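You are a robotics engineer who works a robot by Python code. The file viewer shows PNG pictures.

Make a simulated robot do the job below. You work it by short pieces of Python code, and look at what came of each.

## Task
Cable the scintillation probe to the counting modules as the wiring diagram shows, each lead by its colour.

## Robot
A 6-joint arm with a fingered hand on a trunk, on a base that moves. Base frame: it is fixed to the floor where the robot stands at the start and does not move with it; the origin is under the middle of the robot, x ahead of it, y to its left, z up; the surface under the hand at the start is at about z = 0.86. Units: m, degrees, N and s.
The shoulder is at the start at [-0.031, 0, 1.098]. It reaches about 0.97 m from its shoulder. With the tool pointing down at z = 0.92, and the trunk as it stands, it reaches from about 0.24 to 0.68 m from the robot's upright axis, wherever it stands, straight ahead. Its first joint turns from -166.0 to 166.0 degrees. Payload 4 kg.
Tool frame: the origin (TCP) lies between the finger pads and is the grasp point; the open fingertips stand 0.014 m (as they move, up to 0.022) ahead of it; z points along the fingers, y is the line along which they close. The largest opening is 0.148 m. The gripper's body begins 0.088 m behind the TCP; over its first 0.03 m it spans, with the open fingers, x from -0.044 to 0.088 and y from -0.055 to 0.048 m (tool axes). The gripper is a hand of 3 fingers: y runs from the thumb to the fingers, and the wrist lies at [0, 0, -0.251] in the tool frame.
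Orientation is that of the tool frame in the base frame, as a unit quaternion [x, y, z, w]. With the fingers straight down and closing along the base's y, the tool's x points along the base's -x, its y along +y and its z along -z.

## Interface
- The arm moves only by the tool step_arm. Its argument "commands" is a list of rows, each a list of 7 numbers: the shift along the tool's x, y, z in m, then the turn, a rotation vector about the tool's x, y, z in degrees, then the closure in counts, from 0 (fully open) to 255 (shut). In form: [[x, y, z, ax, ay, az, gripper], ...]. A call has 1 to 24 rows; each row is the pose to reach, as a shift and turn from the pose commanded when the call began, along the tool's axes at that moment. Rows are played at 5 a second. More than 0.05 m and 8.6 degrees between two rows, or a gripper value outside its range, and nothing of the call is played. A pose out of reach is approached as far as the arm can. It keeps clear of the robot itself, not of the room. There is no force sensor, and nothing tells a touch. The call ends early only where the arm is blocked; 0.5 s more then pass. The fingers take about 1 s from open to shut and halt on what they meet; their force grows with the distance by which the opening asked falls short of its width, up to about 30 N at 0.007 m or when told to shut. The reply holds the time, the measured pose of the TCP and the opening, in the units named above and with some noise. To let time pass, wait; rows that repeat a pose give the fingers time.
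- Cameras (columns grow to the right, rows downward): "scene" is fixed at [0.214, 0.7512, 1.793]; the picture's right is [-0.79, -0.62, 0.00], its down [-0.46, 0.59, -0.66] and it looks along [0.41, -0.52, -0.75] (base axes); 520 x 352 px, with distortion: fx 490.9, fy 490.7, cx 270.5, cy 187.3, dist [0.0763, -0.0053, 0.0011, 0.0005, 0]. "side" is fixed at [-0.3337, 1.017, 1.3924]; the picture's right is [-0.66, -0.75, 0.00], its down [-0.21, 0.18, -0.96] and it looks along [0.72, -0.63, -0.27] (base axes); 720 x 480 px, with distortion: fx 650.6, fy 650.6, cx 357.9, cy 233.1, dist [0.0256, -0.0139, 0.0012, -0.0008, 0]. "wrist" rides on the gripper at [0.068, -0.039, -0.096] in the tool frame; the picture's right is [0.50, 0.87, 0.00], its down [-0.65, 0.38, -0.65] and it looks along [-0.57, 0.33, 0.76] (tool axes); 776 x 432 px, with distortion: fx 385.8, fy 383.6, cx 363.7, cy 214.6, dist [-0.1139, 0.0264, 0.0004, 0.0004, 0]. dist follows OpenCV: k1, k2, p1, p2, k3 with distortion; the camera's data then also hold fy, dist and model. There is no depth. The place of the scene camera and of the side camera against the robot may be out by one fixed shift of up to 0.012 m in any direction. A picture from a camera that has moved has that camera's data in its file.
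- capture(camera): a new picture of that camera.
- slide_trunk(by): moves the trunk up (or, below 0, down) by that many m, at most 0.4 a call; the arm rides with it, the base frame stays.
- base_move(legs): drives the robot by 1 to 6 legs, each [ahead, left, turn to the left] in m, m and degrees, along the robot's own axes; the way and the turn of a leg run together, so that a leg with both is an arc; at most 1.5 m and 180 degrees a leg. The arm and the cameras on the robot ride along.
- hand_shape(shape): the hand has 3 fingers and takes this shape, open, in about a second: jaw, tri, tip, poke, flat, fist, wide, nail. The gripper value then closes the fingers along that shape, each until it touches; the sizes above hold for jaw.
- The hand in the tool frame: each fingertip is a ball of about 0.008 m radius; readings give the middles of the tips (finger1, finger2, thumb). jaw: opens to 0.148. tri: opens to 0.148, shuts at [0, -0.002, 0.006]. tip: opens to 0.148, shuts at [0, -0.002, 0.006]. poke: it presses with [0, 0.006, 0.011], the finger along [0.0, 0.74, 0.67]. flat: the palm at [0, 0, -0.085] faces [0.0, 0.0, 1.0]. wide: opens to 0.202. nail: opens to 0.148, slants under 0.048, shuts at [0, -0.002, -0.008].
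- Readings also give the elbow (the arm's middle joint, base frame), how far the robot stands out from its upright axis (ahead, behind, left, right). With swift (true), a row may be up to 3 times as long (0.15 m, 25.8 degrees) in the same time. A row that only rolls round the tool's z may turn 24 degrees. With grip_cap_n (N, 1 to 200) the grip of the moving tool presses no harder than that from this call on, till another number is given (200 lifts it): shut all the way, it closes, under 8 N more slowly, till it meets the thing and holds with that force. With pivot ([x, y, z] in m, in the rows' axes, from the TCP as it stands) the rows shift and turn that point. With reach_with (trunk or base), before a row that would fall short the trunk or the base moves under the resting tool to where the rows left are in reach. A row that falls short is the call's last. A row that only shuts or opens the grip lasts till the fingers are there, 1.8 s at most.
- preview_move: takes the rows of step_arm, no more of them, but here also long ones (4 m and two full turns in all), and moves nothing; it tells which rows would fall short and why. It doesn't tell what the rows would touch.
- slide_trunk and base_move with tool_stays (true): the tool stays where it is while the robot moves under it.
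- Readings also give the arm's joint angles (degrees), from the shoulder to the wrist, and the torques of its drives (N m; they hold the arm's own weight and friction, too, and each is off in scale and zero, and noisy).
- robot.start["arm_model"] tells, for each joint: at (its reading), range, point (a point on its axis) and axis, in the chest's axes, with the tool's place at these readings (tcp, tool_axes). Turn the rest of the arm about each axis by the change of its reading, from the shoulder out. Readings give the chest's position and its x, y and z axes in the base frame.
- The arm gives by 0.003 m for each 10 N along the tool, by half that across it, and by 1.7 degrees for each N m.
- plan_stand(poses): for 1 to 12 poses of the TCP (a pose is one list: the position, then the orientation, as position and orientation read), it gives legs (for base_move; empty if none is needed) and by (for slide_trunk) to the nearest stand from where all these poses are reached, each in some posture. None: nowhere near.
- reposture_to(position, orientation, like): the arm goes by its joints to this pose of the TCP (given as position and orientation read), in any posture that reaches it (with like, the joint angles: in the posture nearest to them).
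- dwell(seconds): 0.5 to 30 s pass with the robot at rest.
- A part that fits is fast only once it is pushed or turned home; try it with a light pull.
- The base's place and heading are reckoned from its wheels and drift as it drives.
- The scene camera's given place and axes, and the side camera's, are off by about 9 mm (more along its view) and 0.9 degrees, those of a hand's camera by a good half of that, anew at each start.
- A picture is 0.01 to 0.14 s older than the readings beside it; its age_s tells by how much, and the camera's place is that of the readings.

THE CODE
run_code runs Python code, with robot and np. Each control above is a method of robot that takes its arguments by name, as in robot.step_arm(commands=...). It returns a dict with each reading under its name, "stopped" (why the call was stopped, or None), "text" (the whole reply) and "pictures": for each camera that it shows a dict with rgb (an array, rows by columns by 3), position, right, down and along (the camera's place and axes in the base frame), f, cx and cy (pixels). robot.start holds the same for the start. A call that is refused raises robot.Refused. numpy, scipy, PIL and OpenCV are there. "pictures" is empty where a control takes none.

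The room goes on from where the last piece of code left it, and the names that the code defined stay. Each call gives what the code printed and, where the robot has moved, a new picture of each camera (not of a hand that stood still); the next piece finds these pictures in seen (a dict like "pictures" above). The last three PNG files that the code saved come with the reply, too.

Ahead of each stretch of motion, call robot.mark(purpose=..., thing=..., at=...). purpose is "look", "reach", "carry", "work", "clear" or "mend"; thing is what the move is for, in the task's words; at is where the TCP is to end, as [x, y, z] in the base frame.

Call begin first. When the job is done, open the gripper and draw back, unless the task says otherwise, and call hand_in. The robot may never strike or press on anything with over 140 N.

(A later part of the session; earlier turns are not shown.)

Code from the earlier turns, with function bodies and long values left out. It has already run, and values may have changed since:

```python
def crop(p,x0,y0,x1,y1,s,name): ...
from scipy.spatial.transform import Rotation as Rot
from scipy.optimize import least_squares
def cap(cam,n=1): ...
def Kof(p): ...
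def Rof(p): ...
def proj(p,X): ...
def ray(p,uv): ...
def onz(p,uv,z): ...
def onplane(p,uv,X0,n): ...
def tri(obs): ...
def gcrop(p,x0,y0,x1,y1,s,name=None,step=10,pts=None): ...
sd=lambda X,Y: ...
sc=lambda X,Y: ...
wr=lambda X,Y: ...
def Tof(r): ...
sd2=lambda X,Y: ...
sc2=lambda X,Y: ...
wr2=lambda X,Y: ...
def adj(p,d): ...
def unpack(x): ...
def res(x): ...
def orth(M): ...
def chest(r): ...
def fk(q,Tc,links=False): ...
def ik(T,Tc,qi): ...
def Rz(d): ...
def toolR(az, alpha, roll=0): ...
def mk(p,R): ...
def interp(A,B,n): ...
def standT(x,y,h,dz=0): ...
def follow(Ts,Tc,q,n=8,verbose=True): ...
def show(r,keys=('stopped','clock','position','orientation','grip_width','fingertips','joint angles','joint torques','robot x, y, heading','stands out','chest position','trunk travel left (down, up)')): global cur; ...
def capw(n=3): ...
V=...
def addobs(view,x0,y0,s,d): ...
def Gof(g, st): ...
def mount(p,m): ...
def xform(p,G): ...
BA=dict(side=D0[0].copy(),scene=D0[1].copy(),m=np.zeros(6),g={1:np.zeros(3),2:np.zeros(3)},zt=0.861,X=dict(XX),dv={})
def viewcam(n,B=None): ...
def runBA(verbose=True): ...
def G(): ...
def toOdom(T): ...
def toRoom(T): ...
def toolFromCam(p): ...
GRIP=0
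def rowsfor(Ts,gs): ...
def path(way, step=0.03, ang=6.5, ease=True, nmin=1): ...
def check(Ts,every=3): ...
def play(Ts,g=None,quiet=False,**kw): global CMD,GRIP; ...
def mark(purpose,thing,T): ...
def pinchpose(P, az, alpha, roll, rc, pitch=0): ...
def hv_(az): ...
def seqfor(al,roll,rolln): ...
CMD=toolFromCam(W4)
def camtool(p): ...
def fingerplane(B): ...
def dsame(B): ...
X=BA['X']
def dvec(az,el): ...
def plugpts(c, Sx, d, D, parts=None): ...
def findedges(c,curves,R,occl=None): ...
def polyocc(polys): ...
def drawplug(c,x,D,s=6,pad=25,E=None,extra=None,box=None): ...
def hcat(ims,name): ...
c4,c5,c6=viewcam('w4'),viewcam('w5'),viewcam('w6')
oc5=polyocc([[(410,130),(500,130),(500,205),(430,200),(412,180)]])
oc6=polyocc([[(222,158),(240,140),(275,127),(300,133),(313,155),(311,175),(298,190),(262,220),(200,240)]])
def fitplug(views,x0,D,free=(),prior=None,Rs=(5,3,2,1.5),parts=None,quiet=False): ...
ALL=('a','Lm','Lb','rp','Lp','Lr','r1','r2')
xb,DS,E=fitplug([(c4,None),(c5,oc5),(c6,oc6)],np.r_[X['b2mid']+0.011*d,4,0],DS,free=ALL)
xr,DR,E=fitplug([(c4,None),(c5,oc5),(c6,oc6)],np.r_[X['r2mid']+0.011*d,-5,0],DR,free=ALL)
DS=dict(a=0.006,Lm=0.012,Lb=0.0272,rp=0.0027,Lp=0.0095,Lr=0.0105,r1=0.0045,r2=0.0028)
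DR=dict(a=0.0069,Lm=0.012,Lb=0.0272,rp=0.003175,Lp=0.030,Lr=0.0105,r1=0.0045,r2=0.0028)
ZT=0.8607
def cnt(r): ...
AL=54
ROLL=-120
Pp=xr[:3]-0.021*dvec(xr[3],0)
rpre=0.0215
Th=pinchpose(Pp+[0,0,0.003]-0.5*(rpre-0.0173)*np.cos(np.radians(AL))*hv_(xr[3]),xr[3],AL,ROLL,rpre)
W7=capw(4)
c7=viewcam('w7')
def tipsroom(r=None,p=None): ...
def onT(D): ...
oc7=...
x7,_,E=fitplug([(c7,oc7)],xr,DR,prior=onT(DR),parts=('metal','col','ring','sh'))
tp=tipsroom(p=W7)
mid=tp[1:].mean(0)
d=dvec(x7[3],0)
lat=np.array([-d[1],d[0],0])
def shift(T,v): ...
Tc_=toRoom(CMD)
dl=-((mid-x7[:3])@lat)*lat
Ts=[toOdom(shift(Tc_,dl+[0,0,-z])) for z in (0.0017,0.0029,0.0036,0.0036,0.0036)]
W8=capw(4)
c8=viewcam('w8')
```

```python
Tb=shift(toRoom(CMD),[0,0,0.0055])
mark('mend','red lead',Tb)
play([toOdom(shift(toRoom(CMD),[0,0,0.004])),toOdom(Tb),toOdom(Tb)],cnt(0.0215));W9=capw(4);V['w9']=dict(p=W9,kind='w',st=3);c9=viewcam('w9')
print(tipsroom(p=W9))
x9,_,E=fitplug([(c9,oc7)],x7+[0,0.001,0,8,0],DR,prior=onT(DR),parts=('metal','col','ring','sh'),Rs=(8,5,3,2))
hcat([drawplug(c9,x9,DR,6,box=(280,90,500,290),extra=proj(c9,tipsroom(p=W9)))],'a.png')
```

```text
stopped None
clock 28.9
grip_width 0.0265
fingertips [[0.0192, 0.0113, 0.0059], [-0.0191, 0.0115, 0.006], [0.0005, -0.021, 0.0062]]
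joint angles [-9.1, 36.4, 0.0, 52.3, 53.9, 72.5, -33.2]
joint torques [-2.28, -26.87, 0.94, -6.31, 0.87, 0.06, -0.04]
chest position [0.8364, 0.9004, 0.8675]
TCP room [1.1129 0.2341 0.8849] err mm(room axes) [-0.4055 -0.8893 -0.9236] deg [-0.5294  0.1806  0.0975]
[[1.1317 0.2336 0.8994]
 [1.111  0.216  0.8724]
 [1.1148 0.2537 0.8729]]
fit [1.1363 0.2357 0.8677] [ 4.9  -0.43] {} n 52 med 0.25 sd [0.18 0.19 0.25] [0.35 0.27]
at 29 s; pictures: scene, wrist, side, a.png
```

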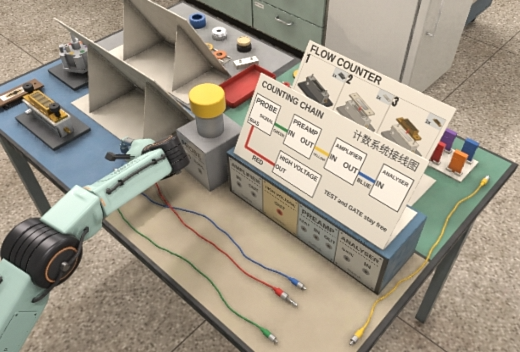

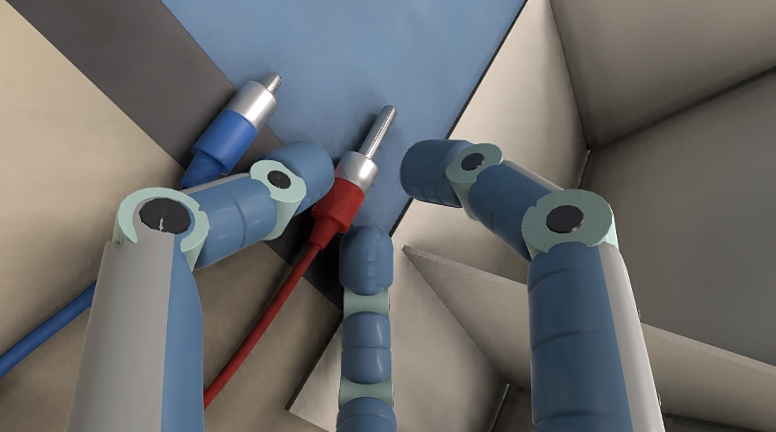

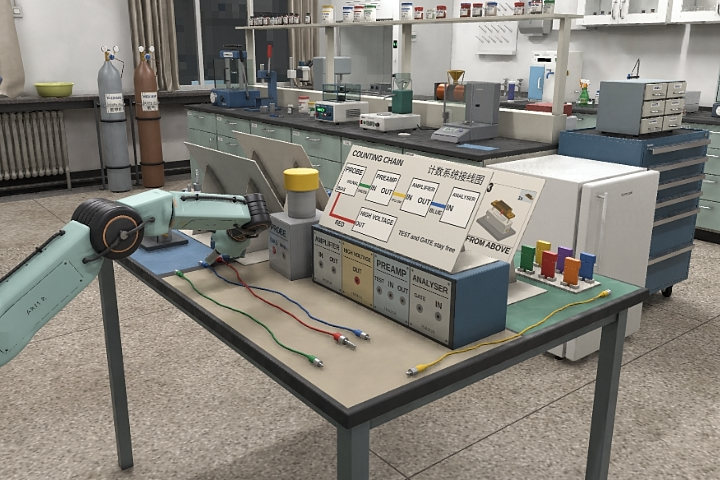

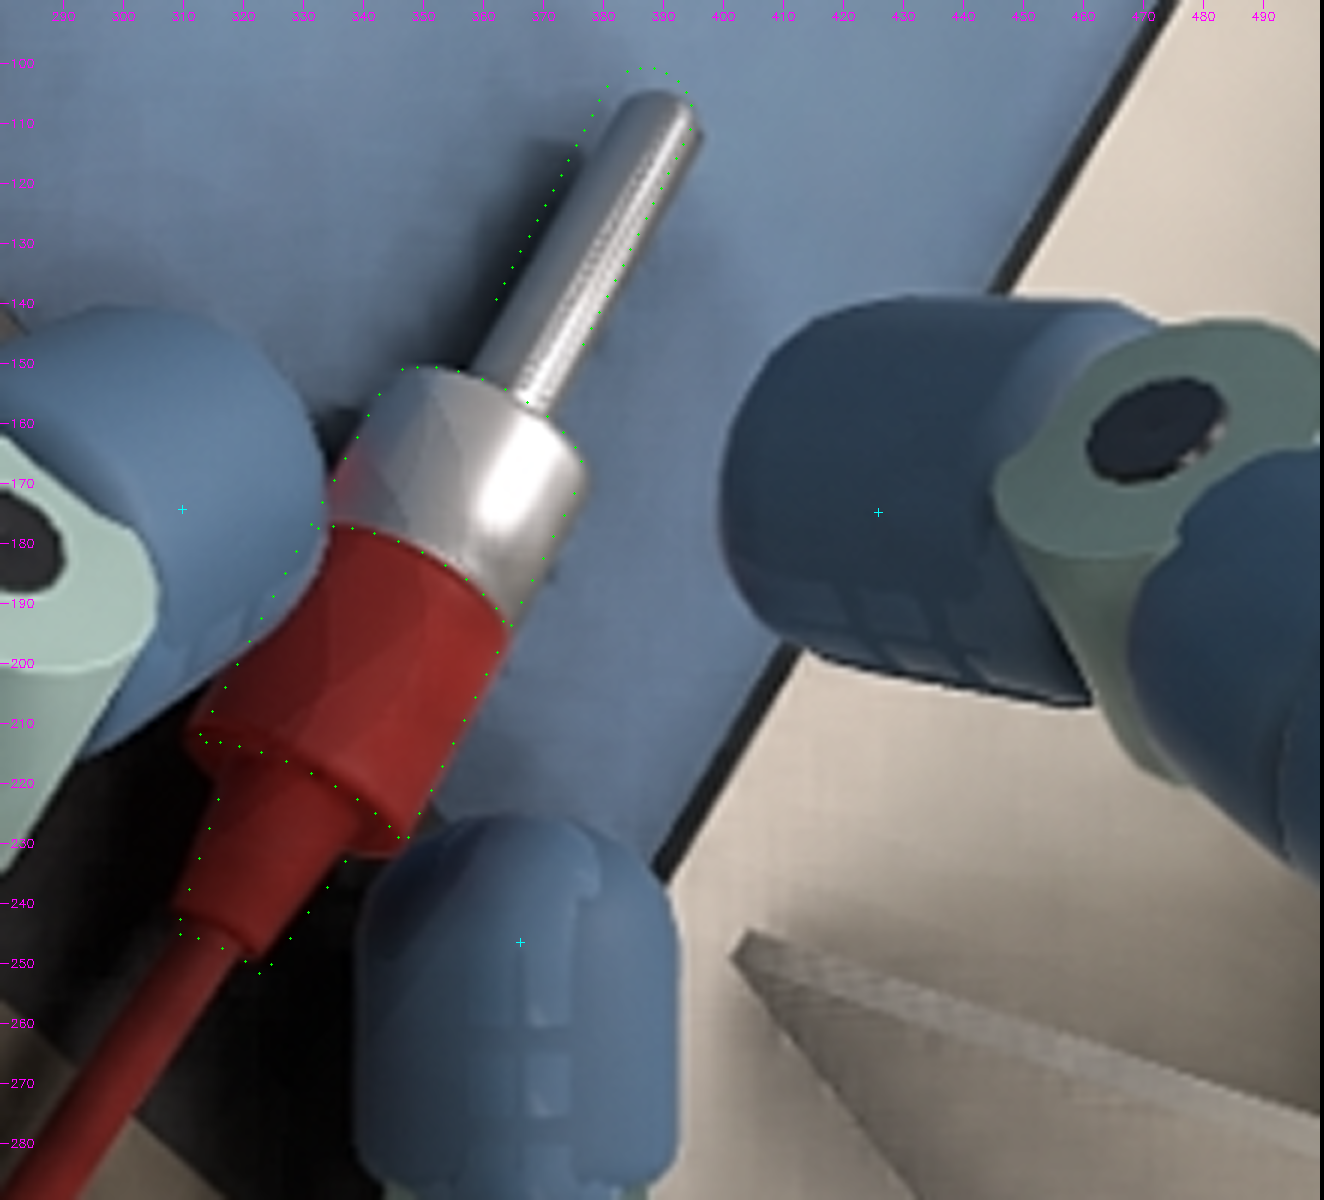

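```python
def plugpts(c,Sx,d,D,parts=None):
    C=c['position'];v=(Sx-C)-d*np.dot(Sx-C,d);rho=np.linalg.norm(v);v=v/rho;w=np.cross(d,v);out=[]
    def sil(s0,s1,r0,r1,n,tag):
        for sg in(1,-1):
            s=np.linspace(s0,s1,n);r=np.linspace(r0,r1,n)[:,None]
            out.append((tag,Sx+s[:,None]*d+r*(-(r/rho)*v+sg*np.sqrt(1-(r/rho)**2)*w)))
    def arc(s,r,tag,n=11,a=65):
        t=np.radians(np.linspace(-a,a,n))[:,None];out.append((tag,Sx+s*d+r*(-np.cos(t)*v+np.sin(t)*w)))
    a,Lm,Lb,rp,Lp=D['a'],D['Lm'],D['Lb'],D['rp'],D['Lp']
    sil(-0.001,-Lm+0.001,a,a,7,'metal');sil(-Lm-0.001,-Lb+0.001,a,a,9,'col')
    sil(0.005,Lp-0.001,rp,rp,12 if Lp>0.02 else 4,'pin')
    arc(-Lm,a,'ring');arc(-Lb,a,'rear');arc(0,a,'sh')
    sil(-Lb-0.003,-Lb-D['Lr']+0.001,D['r1']+(D['r2']-D['r1'])*0.003/D['Lr'],D['r2']+(D['r1']-D['r2'])*0.001/D['Lr'],5,'relief')
    arc(-Lb-D['Lr'],D['r2'],'rend',5);arc(Lp,rp,'nose',7,60)
    return [(t,P) for t,P in out if parts is None or t in parts]
x9,D9,E=fitplug([(c9,oc7)],x9+[0,0,0,-2,0],{**DR,'Lb':0.028,'a':0.007},free=('Lp','Lb','Lr','rp','Lm','a'),prior=onT(DR),Rs=(2,1.5,1.5))
hcat([drawplug(c9,x9,D9,6,box=(280,90,500,290))],'a.png')
Pp=x9[:3]-0.0195*dvec(x9[3],0);Pp[2]=ZT+0.008-0.0008
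Tg=pinchpose(Pp,-1,AL,ROLL,0.0173)
err=toRoom(toolFromCam(W9))[:3,3]-toRoom(CMD)[:3,3];print('err',err)
Tg=shift(Tg,[0,0.0007,0])
mark('reach','red lead',Tg)
play([toOdom(shift(Tg,[0,0,0.002])),toOdom(shift(Tg,[0,0,0.0005])),toOdom(Tg)],[cnt(0.0215),cnt(0.019),cnt(0.019)],grip_cap_n=4);Wa=capw(2);print(tipsroom(p=Wa))
play([CMD],cnt(0.0155));W10=capw(4);V['w10']=dict(p=W10,kind='w',st=3);c10=viewcam('w10');print(tipsroom(p=W10))
hcat([gcrop(Wa,280,90,470,290,4),drawplug(c10,x9,D9,4,box=(280,90,470,290),extra=proj(c10,tipsroom(p=W10)))],'b.png')
```

```text
fit [1.1361 0.2354 0.8676] [ 3.39 -0.13] {'Lp': 29.99, 'Lb': 27.65, 'Lr': 8.88, 'rp': 2.7, 'Lm': 11.78, 'a': 7.18} n 99 med 0.14 sd [0.2  0.21 0.29] [0.23 0.28]
err [ 0.0008  0.0003 -0.0011]
stopped None
clock 30.2
grip_width 0.0211
fingertips [[0.0156, 0.0089, 0.0057], [-0.0159, 0.009, 0.006], [0.0001, -0.0173, 0.0055]]
joint angles [-9.3, 40.1, 0.0, 46.0, 52.9, 77.0, -32.9]
joint torques [-2.33, -27.15, 1.03, -5.76, 0.59, 0.12, -0.03]
chest position [0.8363, 0.9005, 0.8675]
TCP room [1.1153 0.2334 0.879 ] err mm(room axes) [-1.4989 -1.5995  0.5753] deg [-0.0961 -0.0793  0.2159]
[[1.1319 0.2344 0.8904]
 [1.1158 0.2189 0.8682]
 [1.1164 0.2497 0.8691]]
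stopped None
clock 31.1
grip_width 0.0196
fingertips [[0.0107, 0.0063, 0.004], [-0.0134, 0.0091, 0.0053], [0.0002, -0.016, 0.0055]]
joint angles [-9.3, 40.1, 0.0, 46.1, 52.8, 77.0, -32.9]
joint torques [-2.37, -27.41, 0.95, -6.4, 0.89, -0.01, -0.06]
chest position [0.8364, 0.9005, 0.8675]
TCP room [1.117  0.233  0.8782] err mm(room axes) [ 0.2253 -2.0084 -0.2247] deg [ 0.0531 -0.0412  0.1662]
[[1.128  0.2343 0.8853]
 [1.1173 0.2201 0.8687]
 [1.1176 0.2486 0.868 ]]
at 31 s; pictures: scene, wrist, side, a.png, b.png
```

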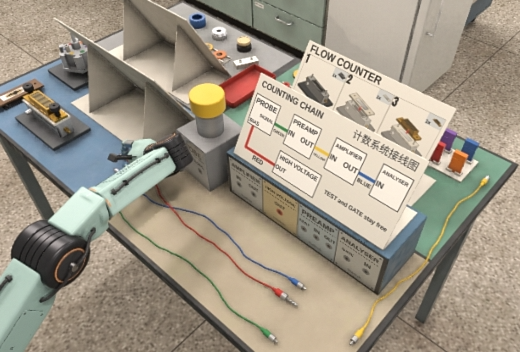

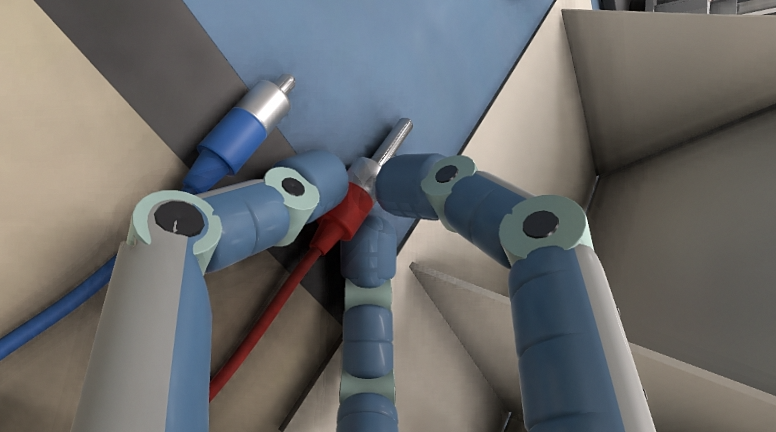

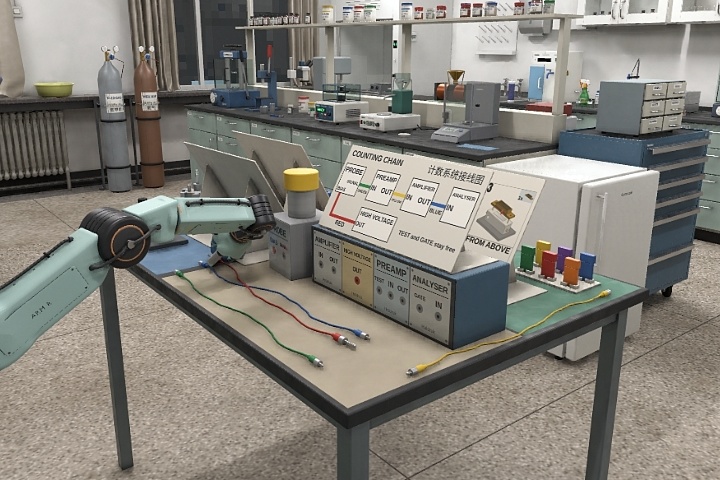

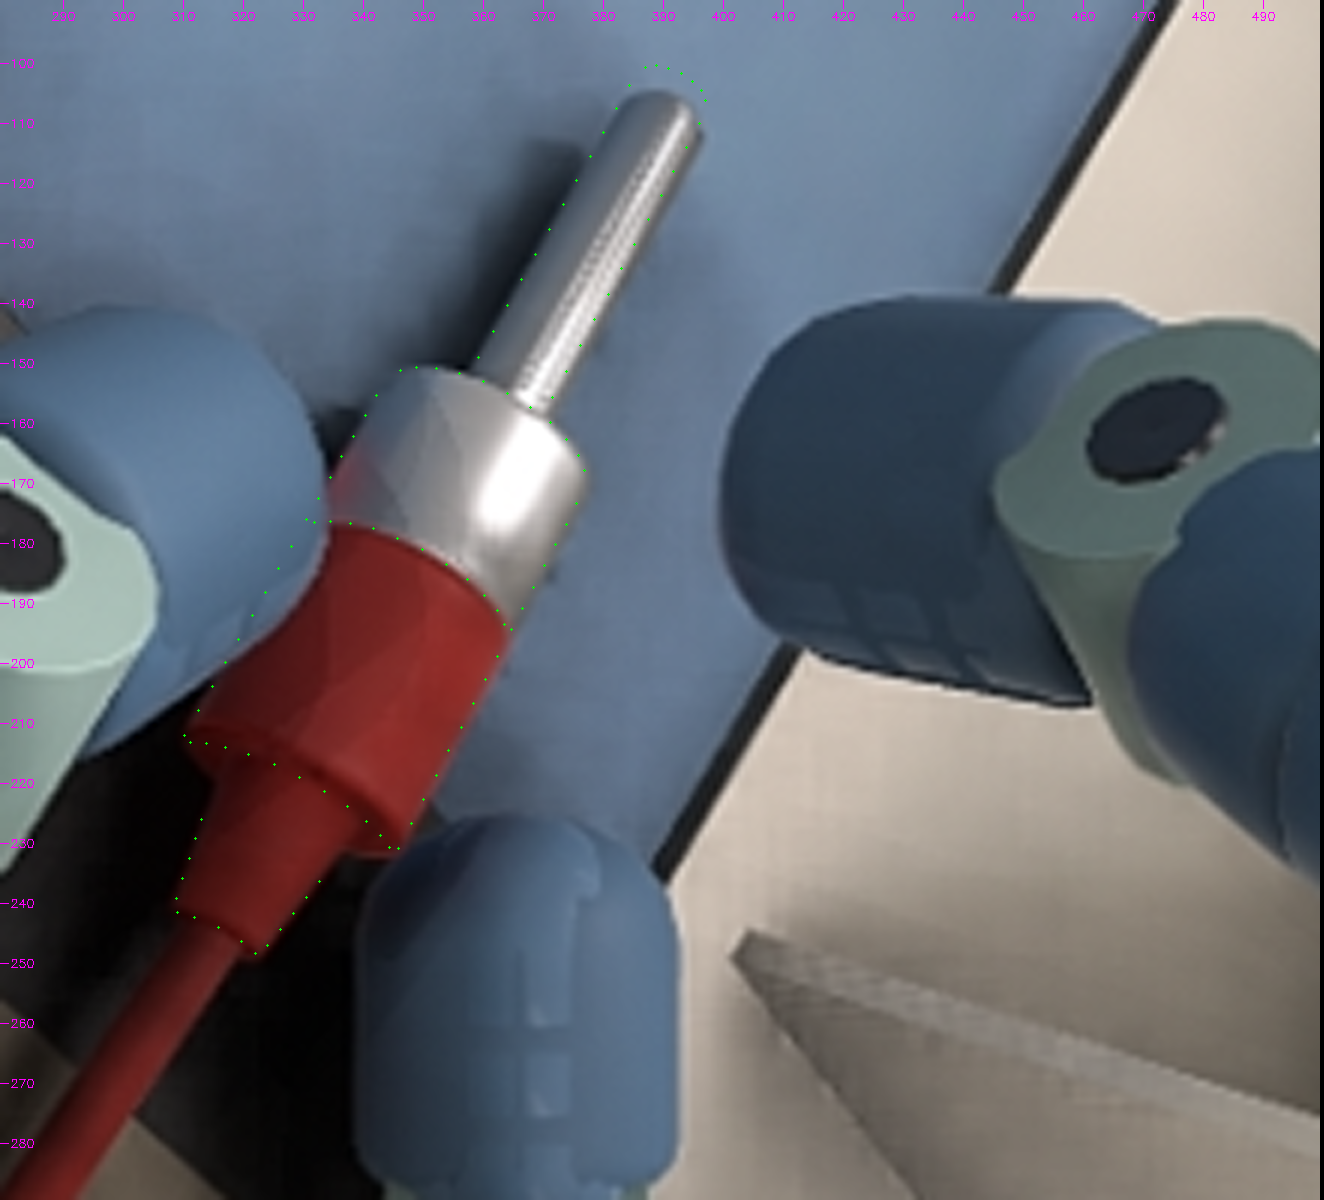

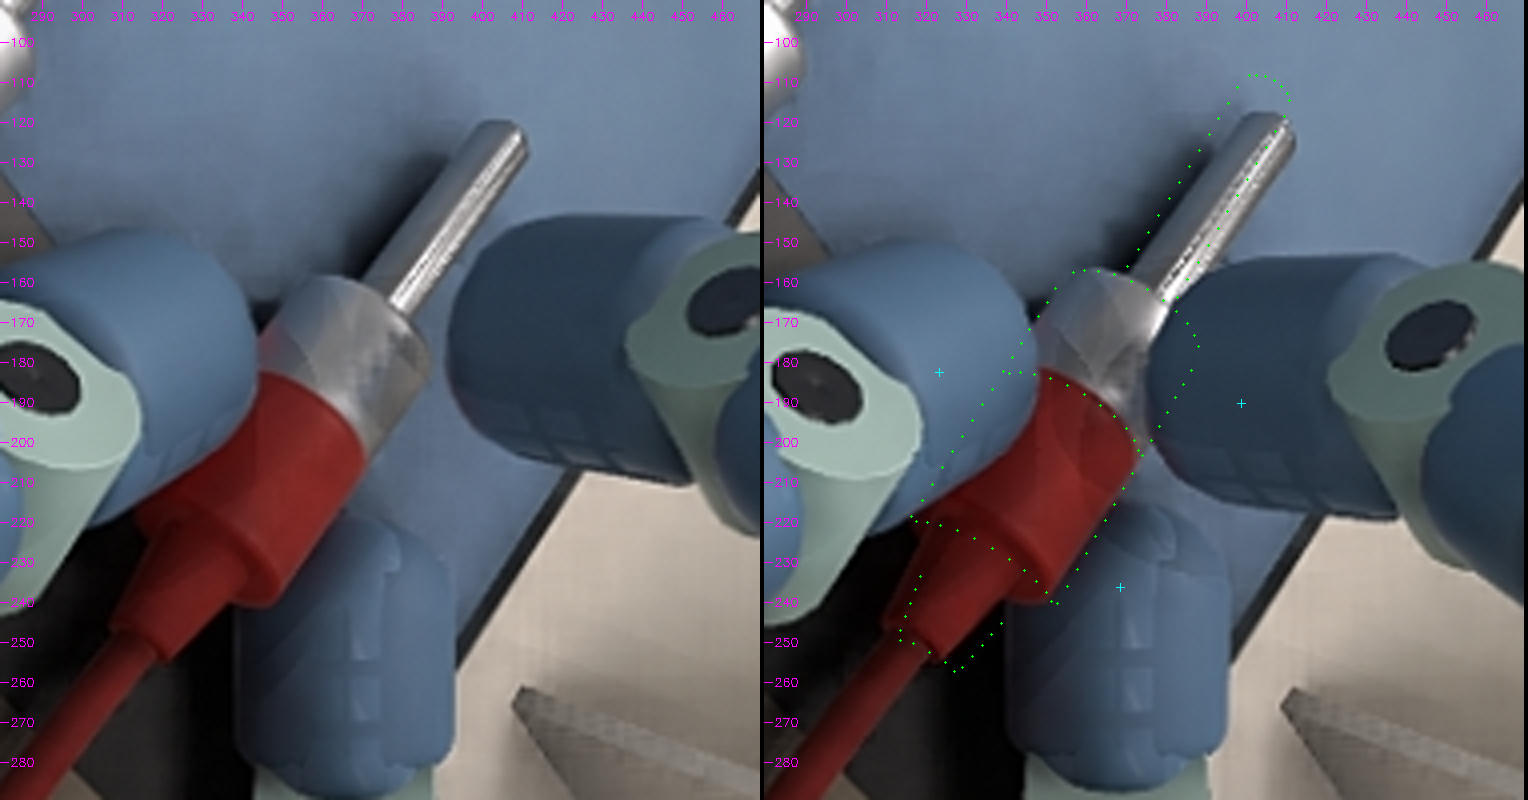

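```python
Tl=shift(toRoom(CMD),[-0.012,0.012,0.05])
mark('carry','red lead',Tl)
b=toRoom(CMD)
play([toOdom(shift(b,v)) for v in ([0,0,0.005],[0,0.001,0.013],[-0.002,0.004,0.024],[-0.006,0.008,0.037],[-0.012,0.012,0.05])])
W11=capw(4);V['w11']=dict(p=W11,kind='w',st=3)
hcat([gcrop(W10,280,90,470,290,4),gcrop(W11,280,90,470,290,4)],'b.png')
```

```text
stopped None
clock 32.5
grip_width 0.0179
fingertips [[0.0107, 0.0063, 0.004], [-0.0136, 0.0094, 0.005], [-0.0002, -0.0146, 0.0041]]
joint angles [-8.5, 35.8, 0.0, 46.0, 52.3, 80.3, -29.8]
joint torques [-2.17, -26.7, 1.08, -6.47, 0.91, 0.12, 0.0]
chest position [0.8364, 0.9003, 0.8675]
TCP room [1.1034 0.2457 0.9277] err mm(room axes) [-1.3694 -1.3138 -0.7247] deg [-0.1459 -0.0946  0.3155]
at 33 s; pictures: scene, wrist, side, b.png
```

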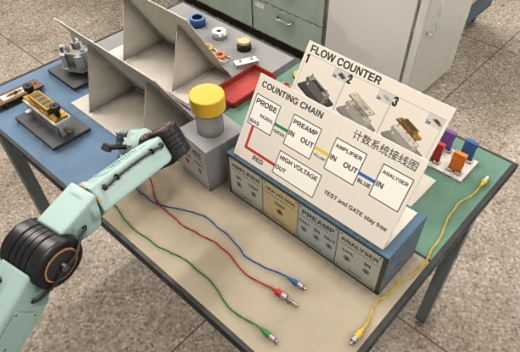

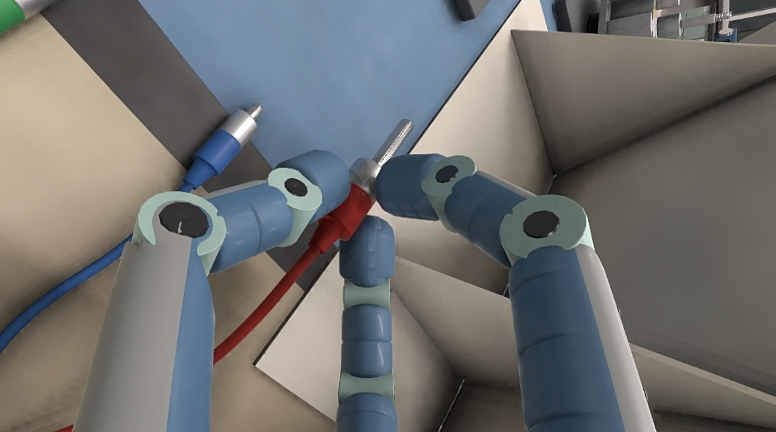

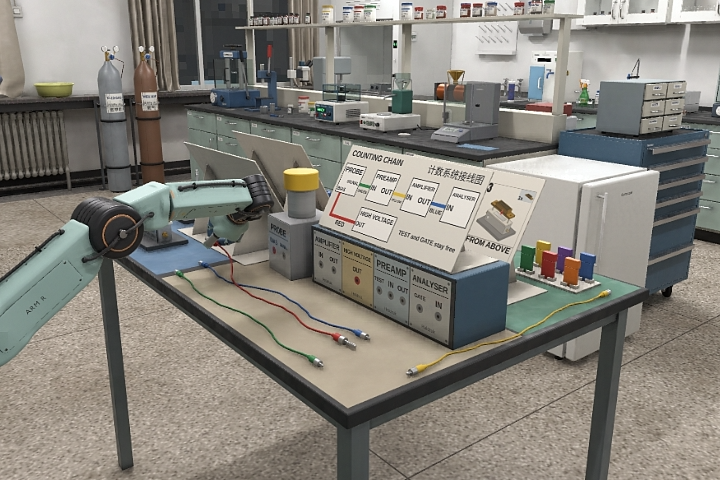

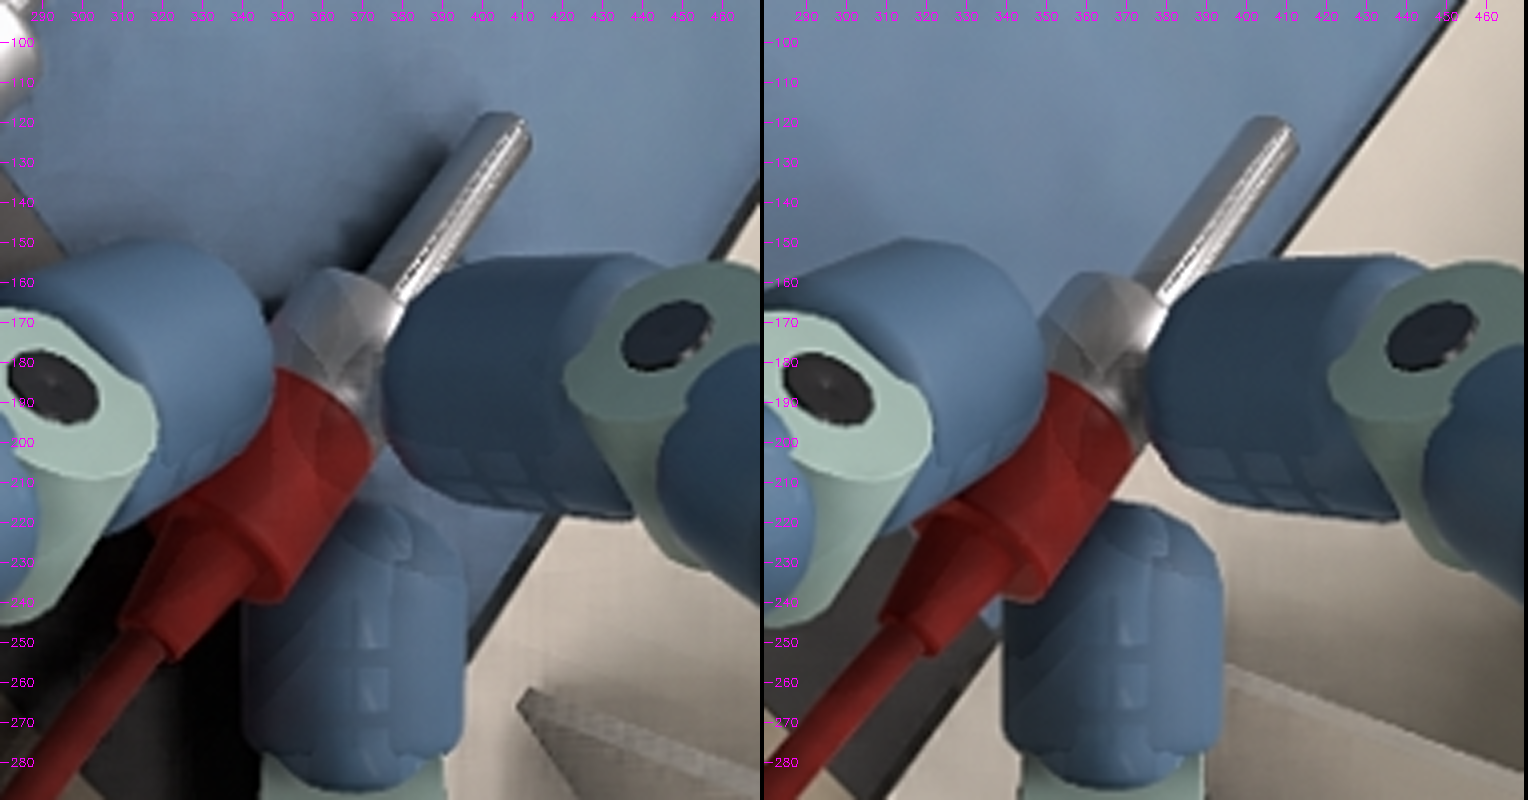

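```python
D1={**D9,'Lp':0.0275,'rp':0.003}
NOPIN=('metal','col','ring','sh','relief','rear','rend','nose')
x9,D9,E=fitplug([(c9,oc7)],x9,D1,free=('Lp','Lb','Lr','Lm','a','rp','r1','r2'),prior=onT(DR),Rs=(3,2,1.5,1.5))
x7,D7,E=fitplug([(c7,oc7),(c4,None),(c5,oc5),(c6,oc6)],x7,D9,free=('Lp','Lb','Lr','Lm','a'),prior=onT(DR),Rs=(3,2,1.5,1.5),parts=NOPIN)
oc10=polyocc([[(270,160),(315,146),(340,155),(351,175),(349,195),(335,210),(300,228)],[(373,182),(377,166),(392,153),(440,150),(440,222),(395,220),(378,205)]])
x10,_,E=fitplug([(c10,oc10)],x9+[0,0,0,-2,0],D9,prior=lambda x:[(x[2]-ZT-0.0073)/0.0007,x[4]/1.0],Rs=(4,3,2,1.5))
def intool(x,p):
    T=np.linalg.inv(toRoom(toolFromCam(p)));return T[:3,:3]@x[:3]+T[:3,3],T[:3,:3]@dvec(x[3],x[4])
def inroom(sd_,T):
    d=T[:3,:3]@sd_[1];return np.r_[T[:3,:3]@sd_[0]+T[:3,3],np.degrees(np.arctan2(d[1],d[0])),np.degrees(np.arcsin(d[2]))]
h10=intool(x10,W10);c11=viewcam('w11');xi=inroom(h10,toRoom(toolFromCam(W11)))
x11,_,E=fitplug([(c11,oc10)],xi,D9,Rs=(3,2,1.5));h11=intool(x11,W11);print(h10,h11)
hcat([drawplug(c9,x9,D9,5,box=(300,95,420,265)),drawplug(c10,x10,D9,5,box=(300,95,420,265)),drawplug(c11,x11,D9,5,box=(300,95,420,265))],'a.png')
```

```text
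fit [1.136  0.2354 0.8676] [ 3.43 -0.14] {'Lp': 27.85, 'Lb': 27.63, 'Lr': 8.58, 'Lm': 11.79, 'a': 7.24, 'rp': 2.71, 'r1': 4.36, 'r2': 2.93} n 109 med 0.11 sd [0.21 0.22 0.3 ] [0.23 0.29]
fit [1.1334 0.2328 0.8685] [-5.06 -0.56] {'Lp': 27.96, 'Lb': 26.17, 'Lr': 9.94, 'Lm': 11.83, 'a': 7.26} n 292 med 0.26 sd [0.09 0.1  0.12] [0.2  0.24]
fit [1.1353 0.2356 0.8684] [-1.67 -1.63] {} n 78 med 0.15 sd [0.17 0.17 0.23] [0.15 0.2 ]
fit [1.1238 0.2463 0.916 ] [-1.73 -0.14] {} n 77 med 0.12 sd [0.18 0.17 0.23] [0.16 0.21]
(array([0.0033, 0.0003, 0.0198]), array([0.4836, 0.2881, 0.8265])) (array([0.002 , 0.0013, 0.0219]), array([0.5028, 0.2989, 0.8111]))
at 33 s; pictures: a.png
```

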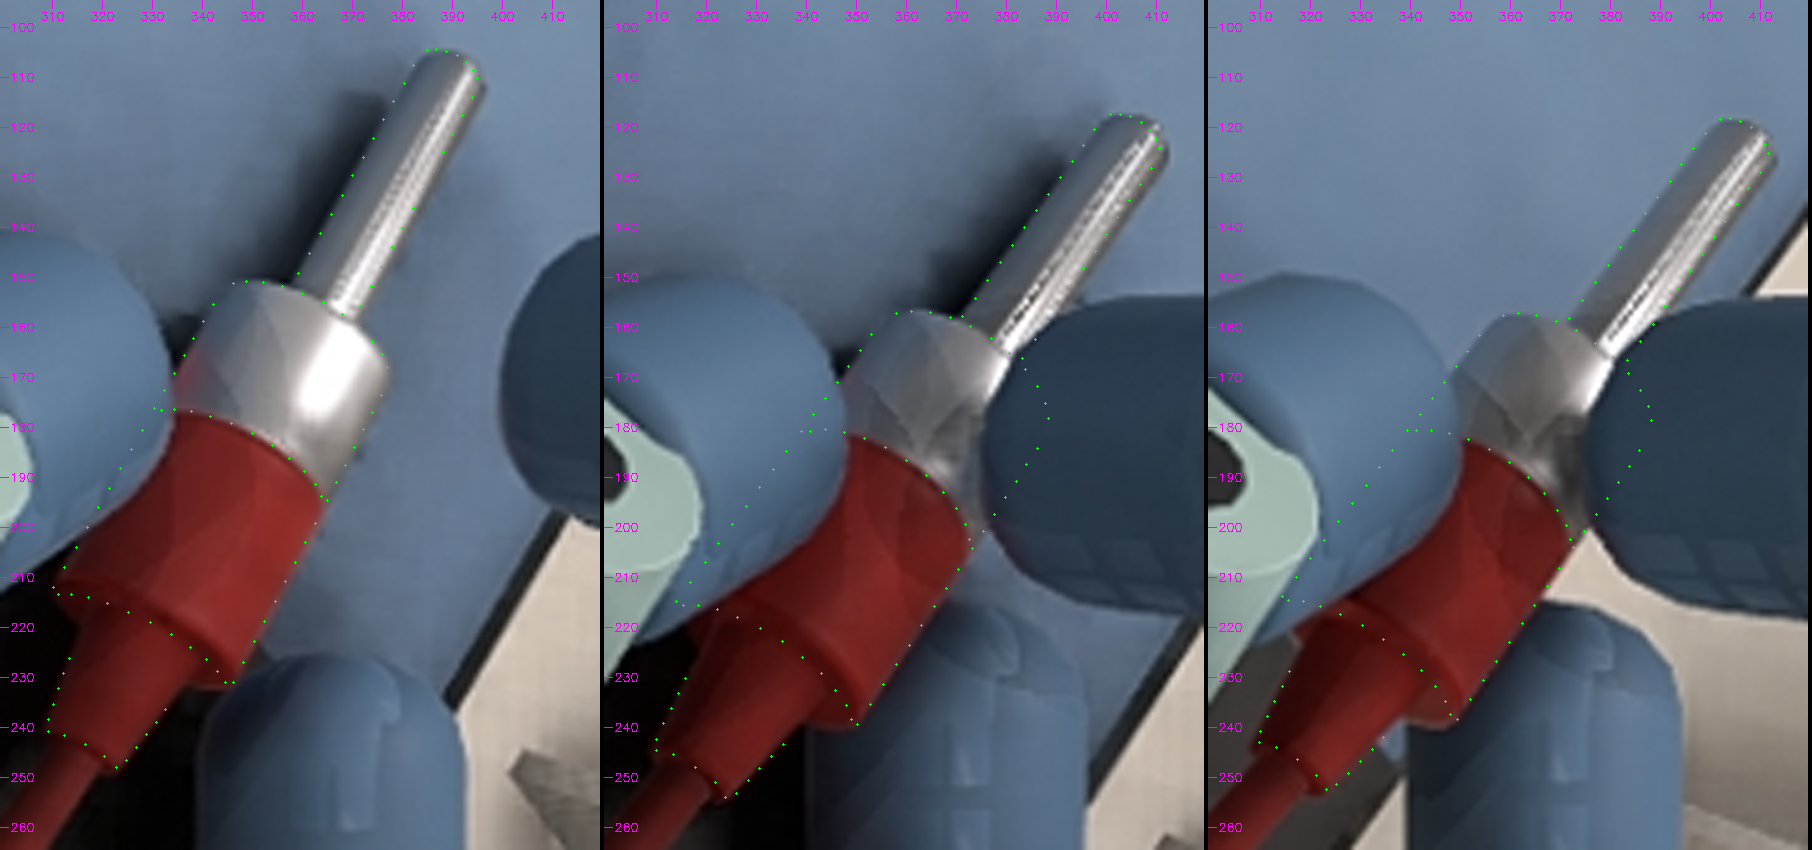

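```python
def Gaxes(roll): return Rz(-roll)   # columns: G frame axes in tool frame (y_G points away from the top finger)
def aimpose(h,D,tipP,az,el=0,roll=None,spin=0):
    # TCP pose (room) that puts the pin's tip at tipP with the plug along az/el; pinch axis level, turned by spin about the plug
    roll=ROLL if roll is None else roll
    d=h[1]/np.linalg.norm(h[1]);u=Gaxes(roll)[:,0];u=u-d*(u@d);u/=np.linalg.norm(u);A=np.stack([d,u,np.cross(d,u)],1)
    dd=dvec(az,el);uu=toolR(az,50,0)[:,0];uu=Rot.from_rotvec(dd*np.radians(spin)).apply(uu);B=np.stack([dd,uu,np.cross(dd,uu)],1)
    R=B@A.T;return mk(np.array(tipP)-R@(h[0]+d*D['Lp']),R)
X=BA['X'];AZP=np.degrees(np.arctan2(*(X['probeBL']-X['probeBR'])[1::-1]))-90;print(AZP)
Ta=aimpose(h11,D9,X['bias']-hv_(AZP)*0.022,AZP)
Tm1=mk([1.06,0.275,0.955],toolR(-35,44,ROLL));Tm2=mk([1.01,0.275,0.95],toolR(-70,38,ROLL))
Ts=path([Tm1,Tm2,Ta],step=0.025,ang=5.5);print(len(Ts));check(Ts,1)
print(robot.preview_move(commands=rowsfor(Ts[:24],[GRIP]*24))['text'])
```

```text
-98.66906290130049
20
0 [1.1014 0.2491 0.9305] [ -8.  33.  51.  52.  77. -30.] 0.0 
1 [1.0945 0.2534 0.9346] [ -9.  28.  58.  51.  72. -28.] 0.0 
2 [1.0876 0.2577 0.9386] [ -9.  24.  64.  49.  66. -25.] 0.0 
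3 [1.0807 0.262  0.9427] [-10.  20.  69.  47.  62. -21.] 0.0 
4 [1.0738 0.2664 0.9468] [-10.  17.  73.  45.  57. -16.] 0.0 
5 [1.0669 0.2706 0.9508] [-11.  14.  76.  41.  53. -11.] 0.0 
6 [1.0598 0.2739 0.9537] [-12.  11.  79.  37.  49.  -4.] 0.0 
7 [1.0524 0.2749 0.9542] [-13.  10.  82.  33.  45.   3.] 0.0 
8 [1.0447 0.275  0.9535] [-14.   8.  83.  29.  42.  11.] 0.0 
9 [1.0371 0.275  0.9527] [-15.   7.  85.  23.  39.  20.] 0.0 
10 [1.0294 0.275  0.9519] [-16.   6.  86.  16.  38.  30.] 0.0 
11 [1.0217 0.275  0.9512] [-17.   6.  86.   9.  37.  40.] 0.0 
12 [1.0142 0.2745 0.9502] [-18.   6.  86.   1.  37.  51.] 0.0 
13 [1.0072 0.271  0.9479] [-19.   5.  88.  -6.  35.  61.] 0.0 
14 [1.0008 0.2643 0.944 ] [-20.   5.  90. -15.  30.  73.] 0.0 
15 [0.9945 0.257  0.94  ] [-21.   5.  92. -26.  27.  86.] 0.0 
16 [0.9883 0.2497 0.936 ] [-22.   6.  93. -39.  26. 103.] 0.0 
17 [0.982  0.2424 0.9319] [-23.   7.  94. -53.  26. 119.] 0.0 
18 [0.9758 0.235  0.9279] [-24.   8.  95. -65.  28. 134.] 0.0 
19 [0.9726 0.2314 0.9258] [-24.   9.  95. -70.  30. 141.] 0.0 
every row is in reach
fingertips at the last pose, as now bent (base frame): [[0.933, 0.18, 0.933], [0.921, 0.193, 0.915], [0.948, 0.188, 0.917]]
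at 33 s; pictures: scene, wrist, side
```

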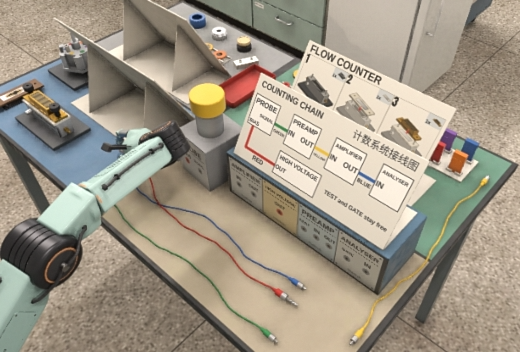

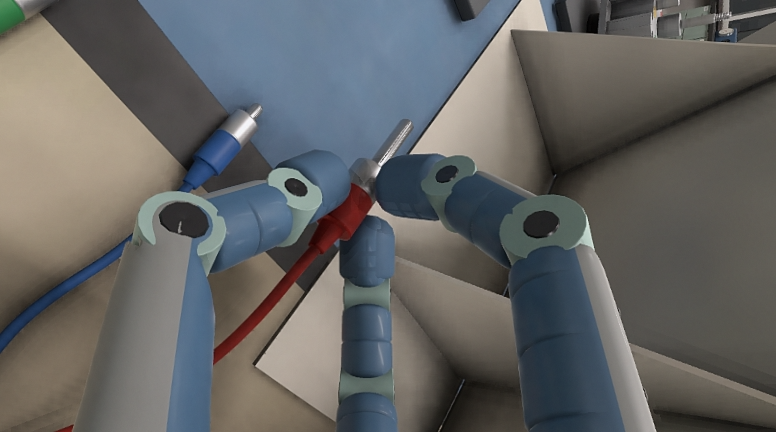

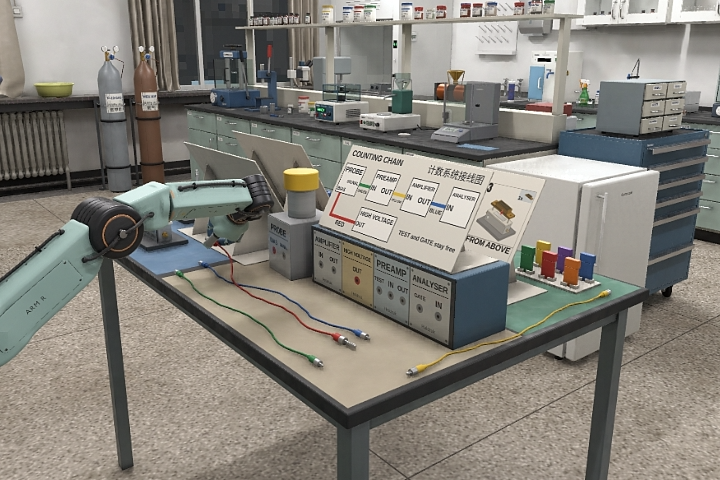

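```python
mark('carry','red lead',Ta)
play(Ts[:13]);W12=capw(4);V['w12']=dict(p=W12,kind='w',st=3)
play(Ts[13:]);W13=capw(6);V['w13']=dict(p=W13,kind='w',st=3)
S13={c:cap(c,8) for c in ['side','scene']}
pts=np.array([X[k] for k in ['bias','sig','probeBL','probeBR','card2','ampin','ampout','hv','rackBL','probeTR']])
gcrop(W12,0,0,776,432,2,'a.png',pts=proj(viewcam('w12'),pts),step=50)
gcrop(W13,280,60,520,300,5,'b.png',pts=proj(viewcam('w13'),pts))
hcat([gcrop(S13['side'],225,215,305,290,10),gcrop(S13['scene'],140,125,220,200,10)],'c.png')
```

```text
stopped None
clock 35.8
grip_width 0.0177
fingertips [[0.0107, 0.0063, 0.004], [-0.0129, 0.0083, 0.0049], [-0.0002, -0.0146, 0.0041]]
joint angles [-18.4, 5.7, 0.0, 86.1, 1.5, 36.7, 51.2]
joint torques [-2.44, -18.24, 1.11, -7.0, 0.09, -0.52, 0.0]
chest position [0.8364, 0.9004, 0.8675]
TCP room [1.0139 0.2718 0.9495] err mm(room axes) [-0.2842 -2.657  -0.6813] deg [0.2351 0.0856 0.2331]
stopped None
clock 37.7
grip_width 0.0159
fingertips [[0.0115, 0.0053, 0.0034], [-0.0132, 0.0079, 0.0064], [0.0003, -0.0144, 0.0057]]
joint angles [-24.2, 9.1, 0.0, 94.7, -70.3, 29.3, 141.3]
joint torques [-2.79, -19.12, 0.95, -6.64, -0.14, -0.17, -0.13]
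chest position [0.8363, 0.9005, 0.8675]
TCP room [0.9728 0.2302 0.9248] err mm(room axes) [ 0.1672 -1.215  -1.0461] deg [-0.1073  0.3148  0.1599]
at 38 s; pictures: scene, wrist, side, a.png, b.png, c.png
```

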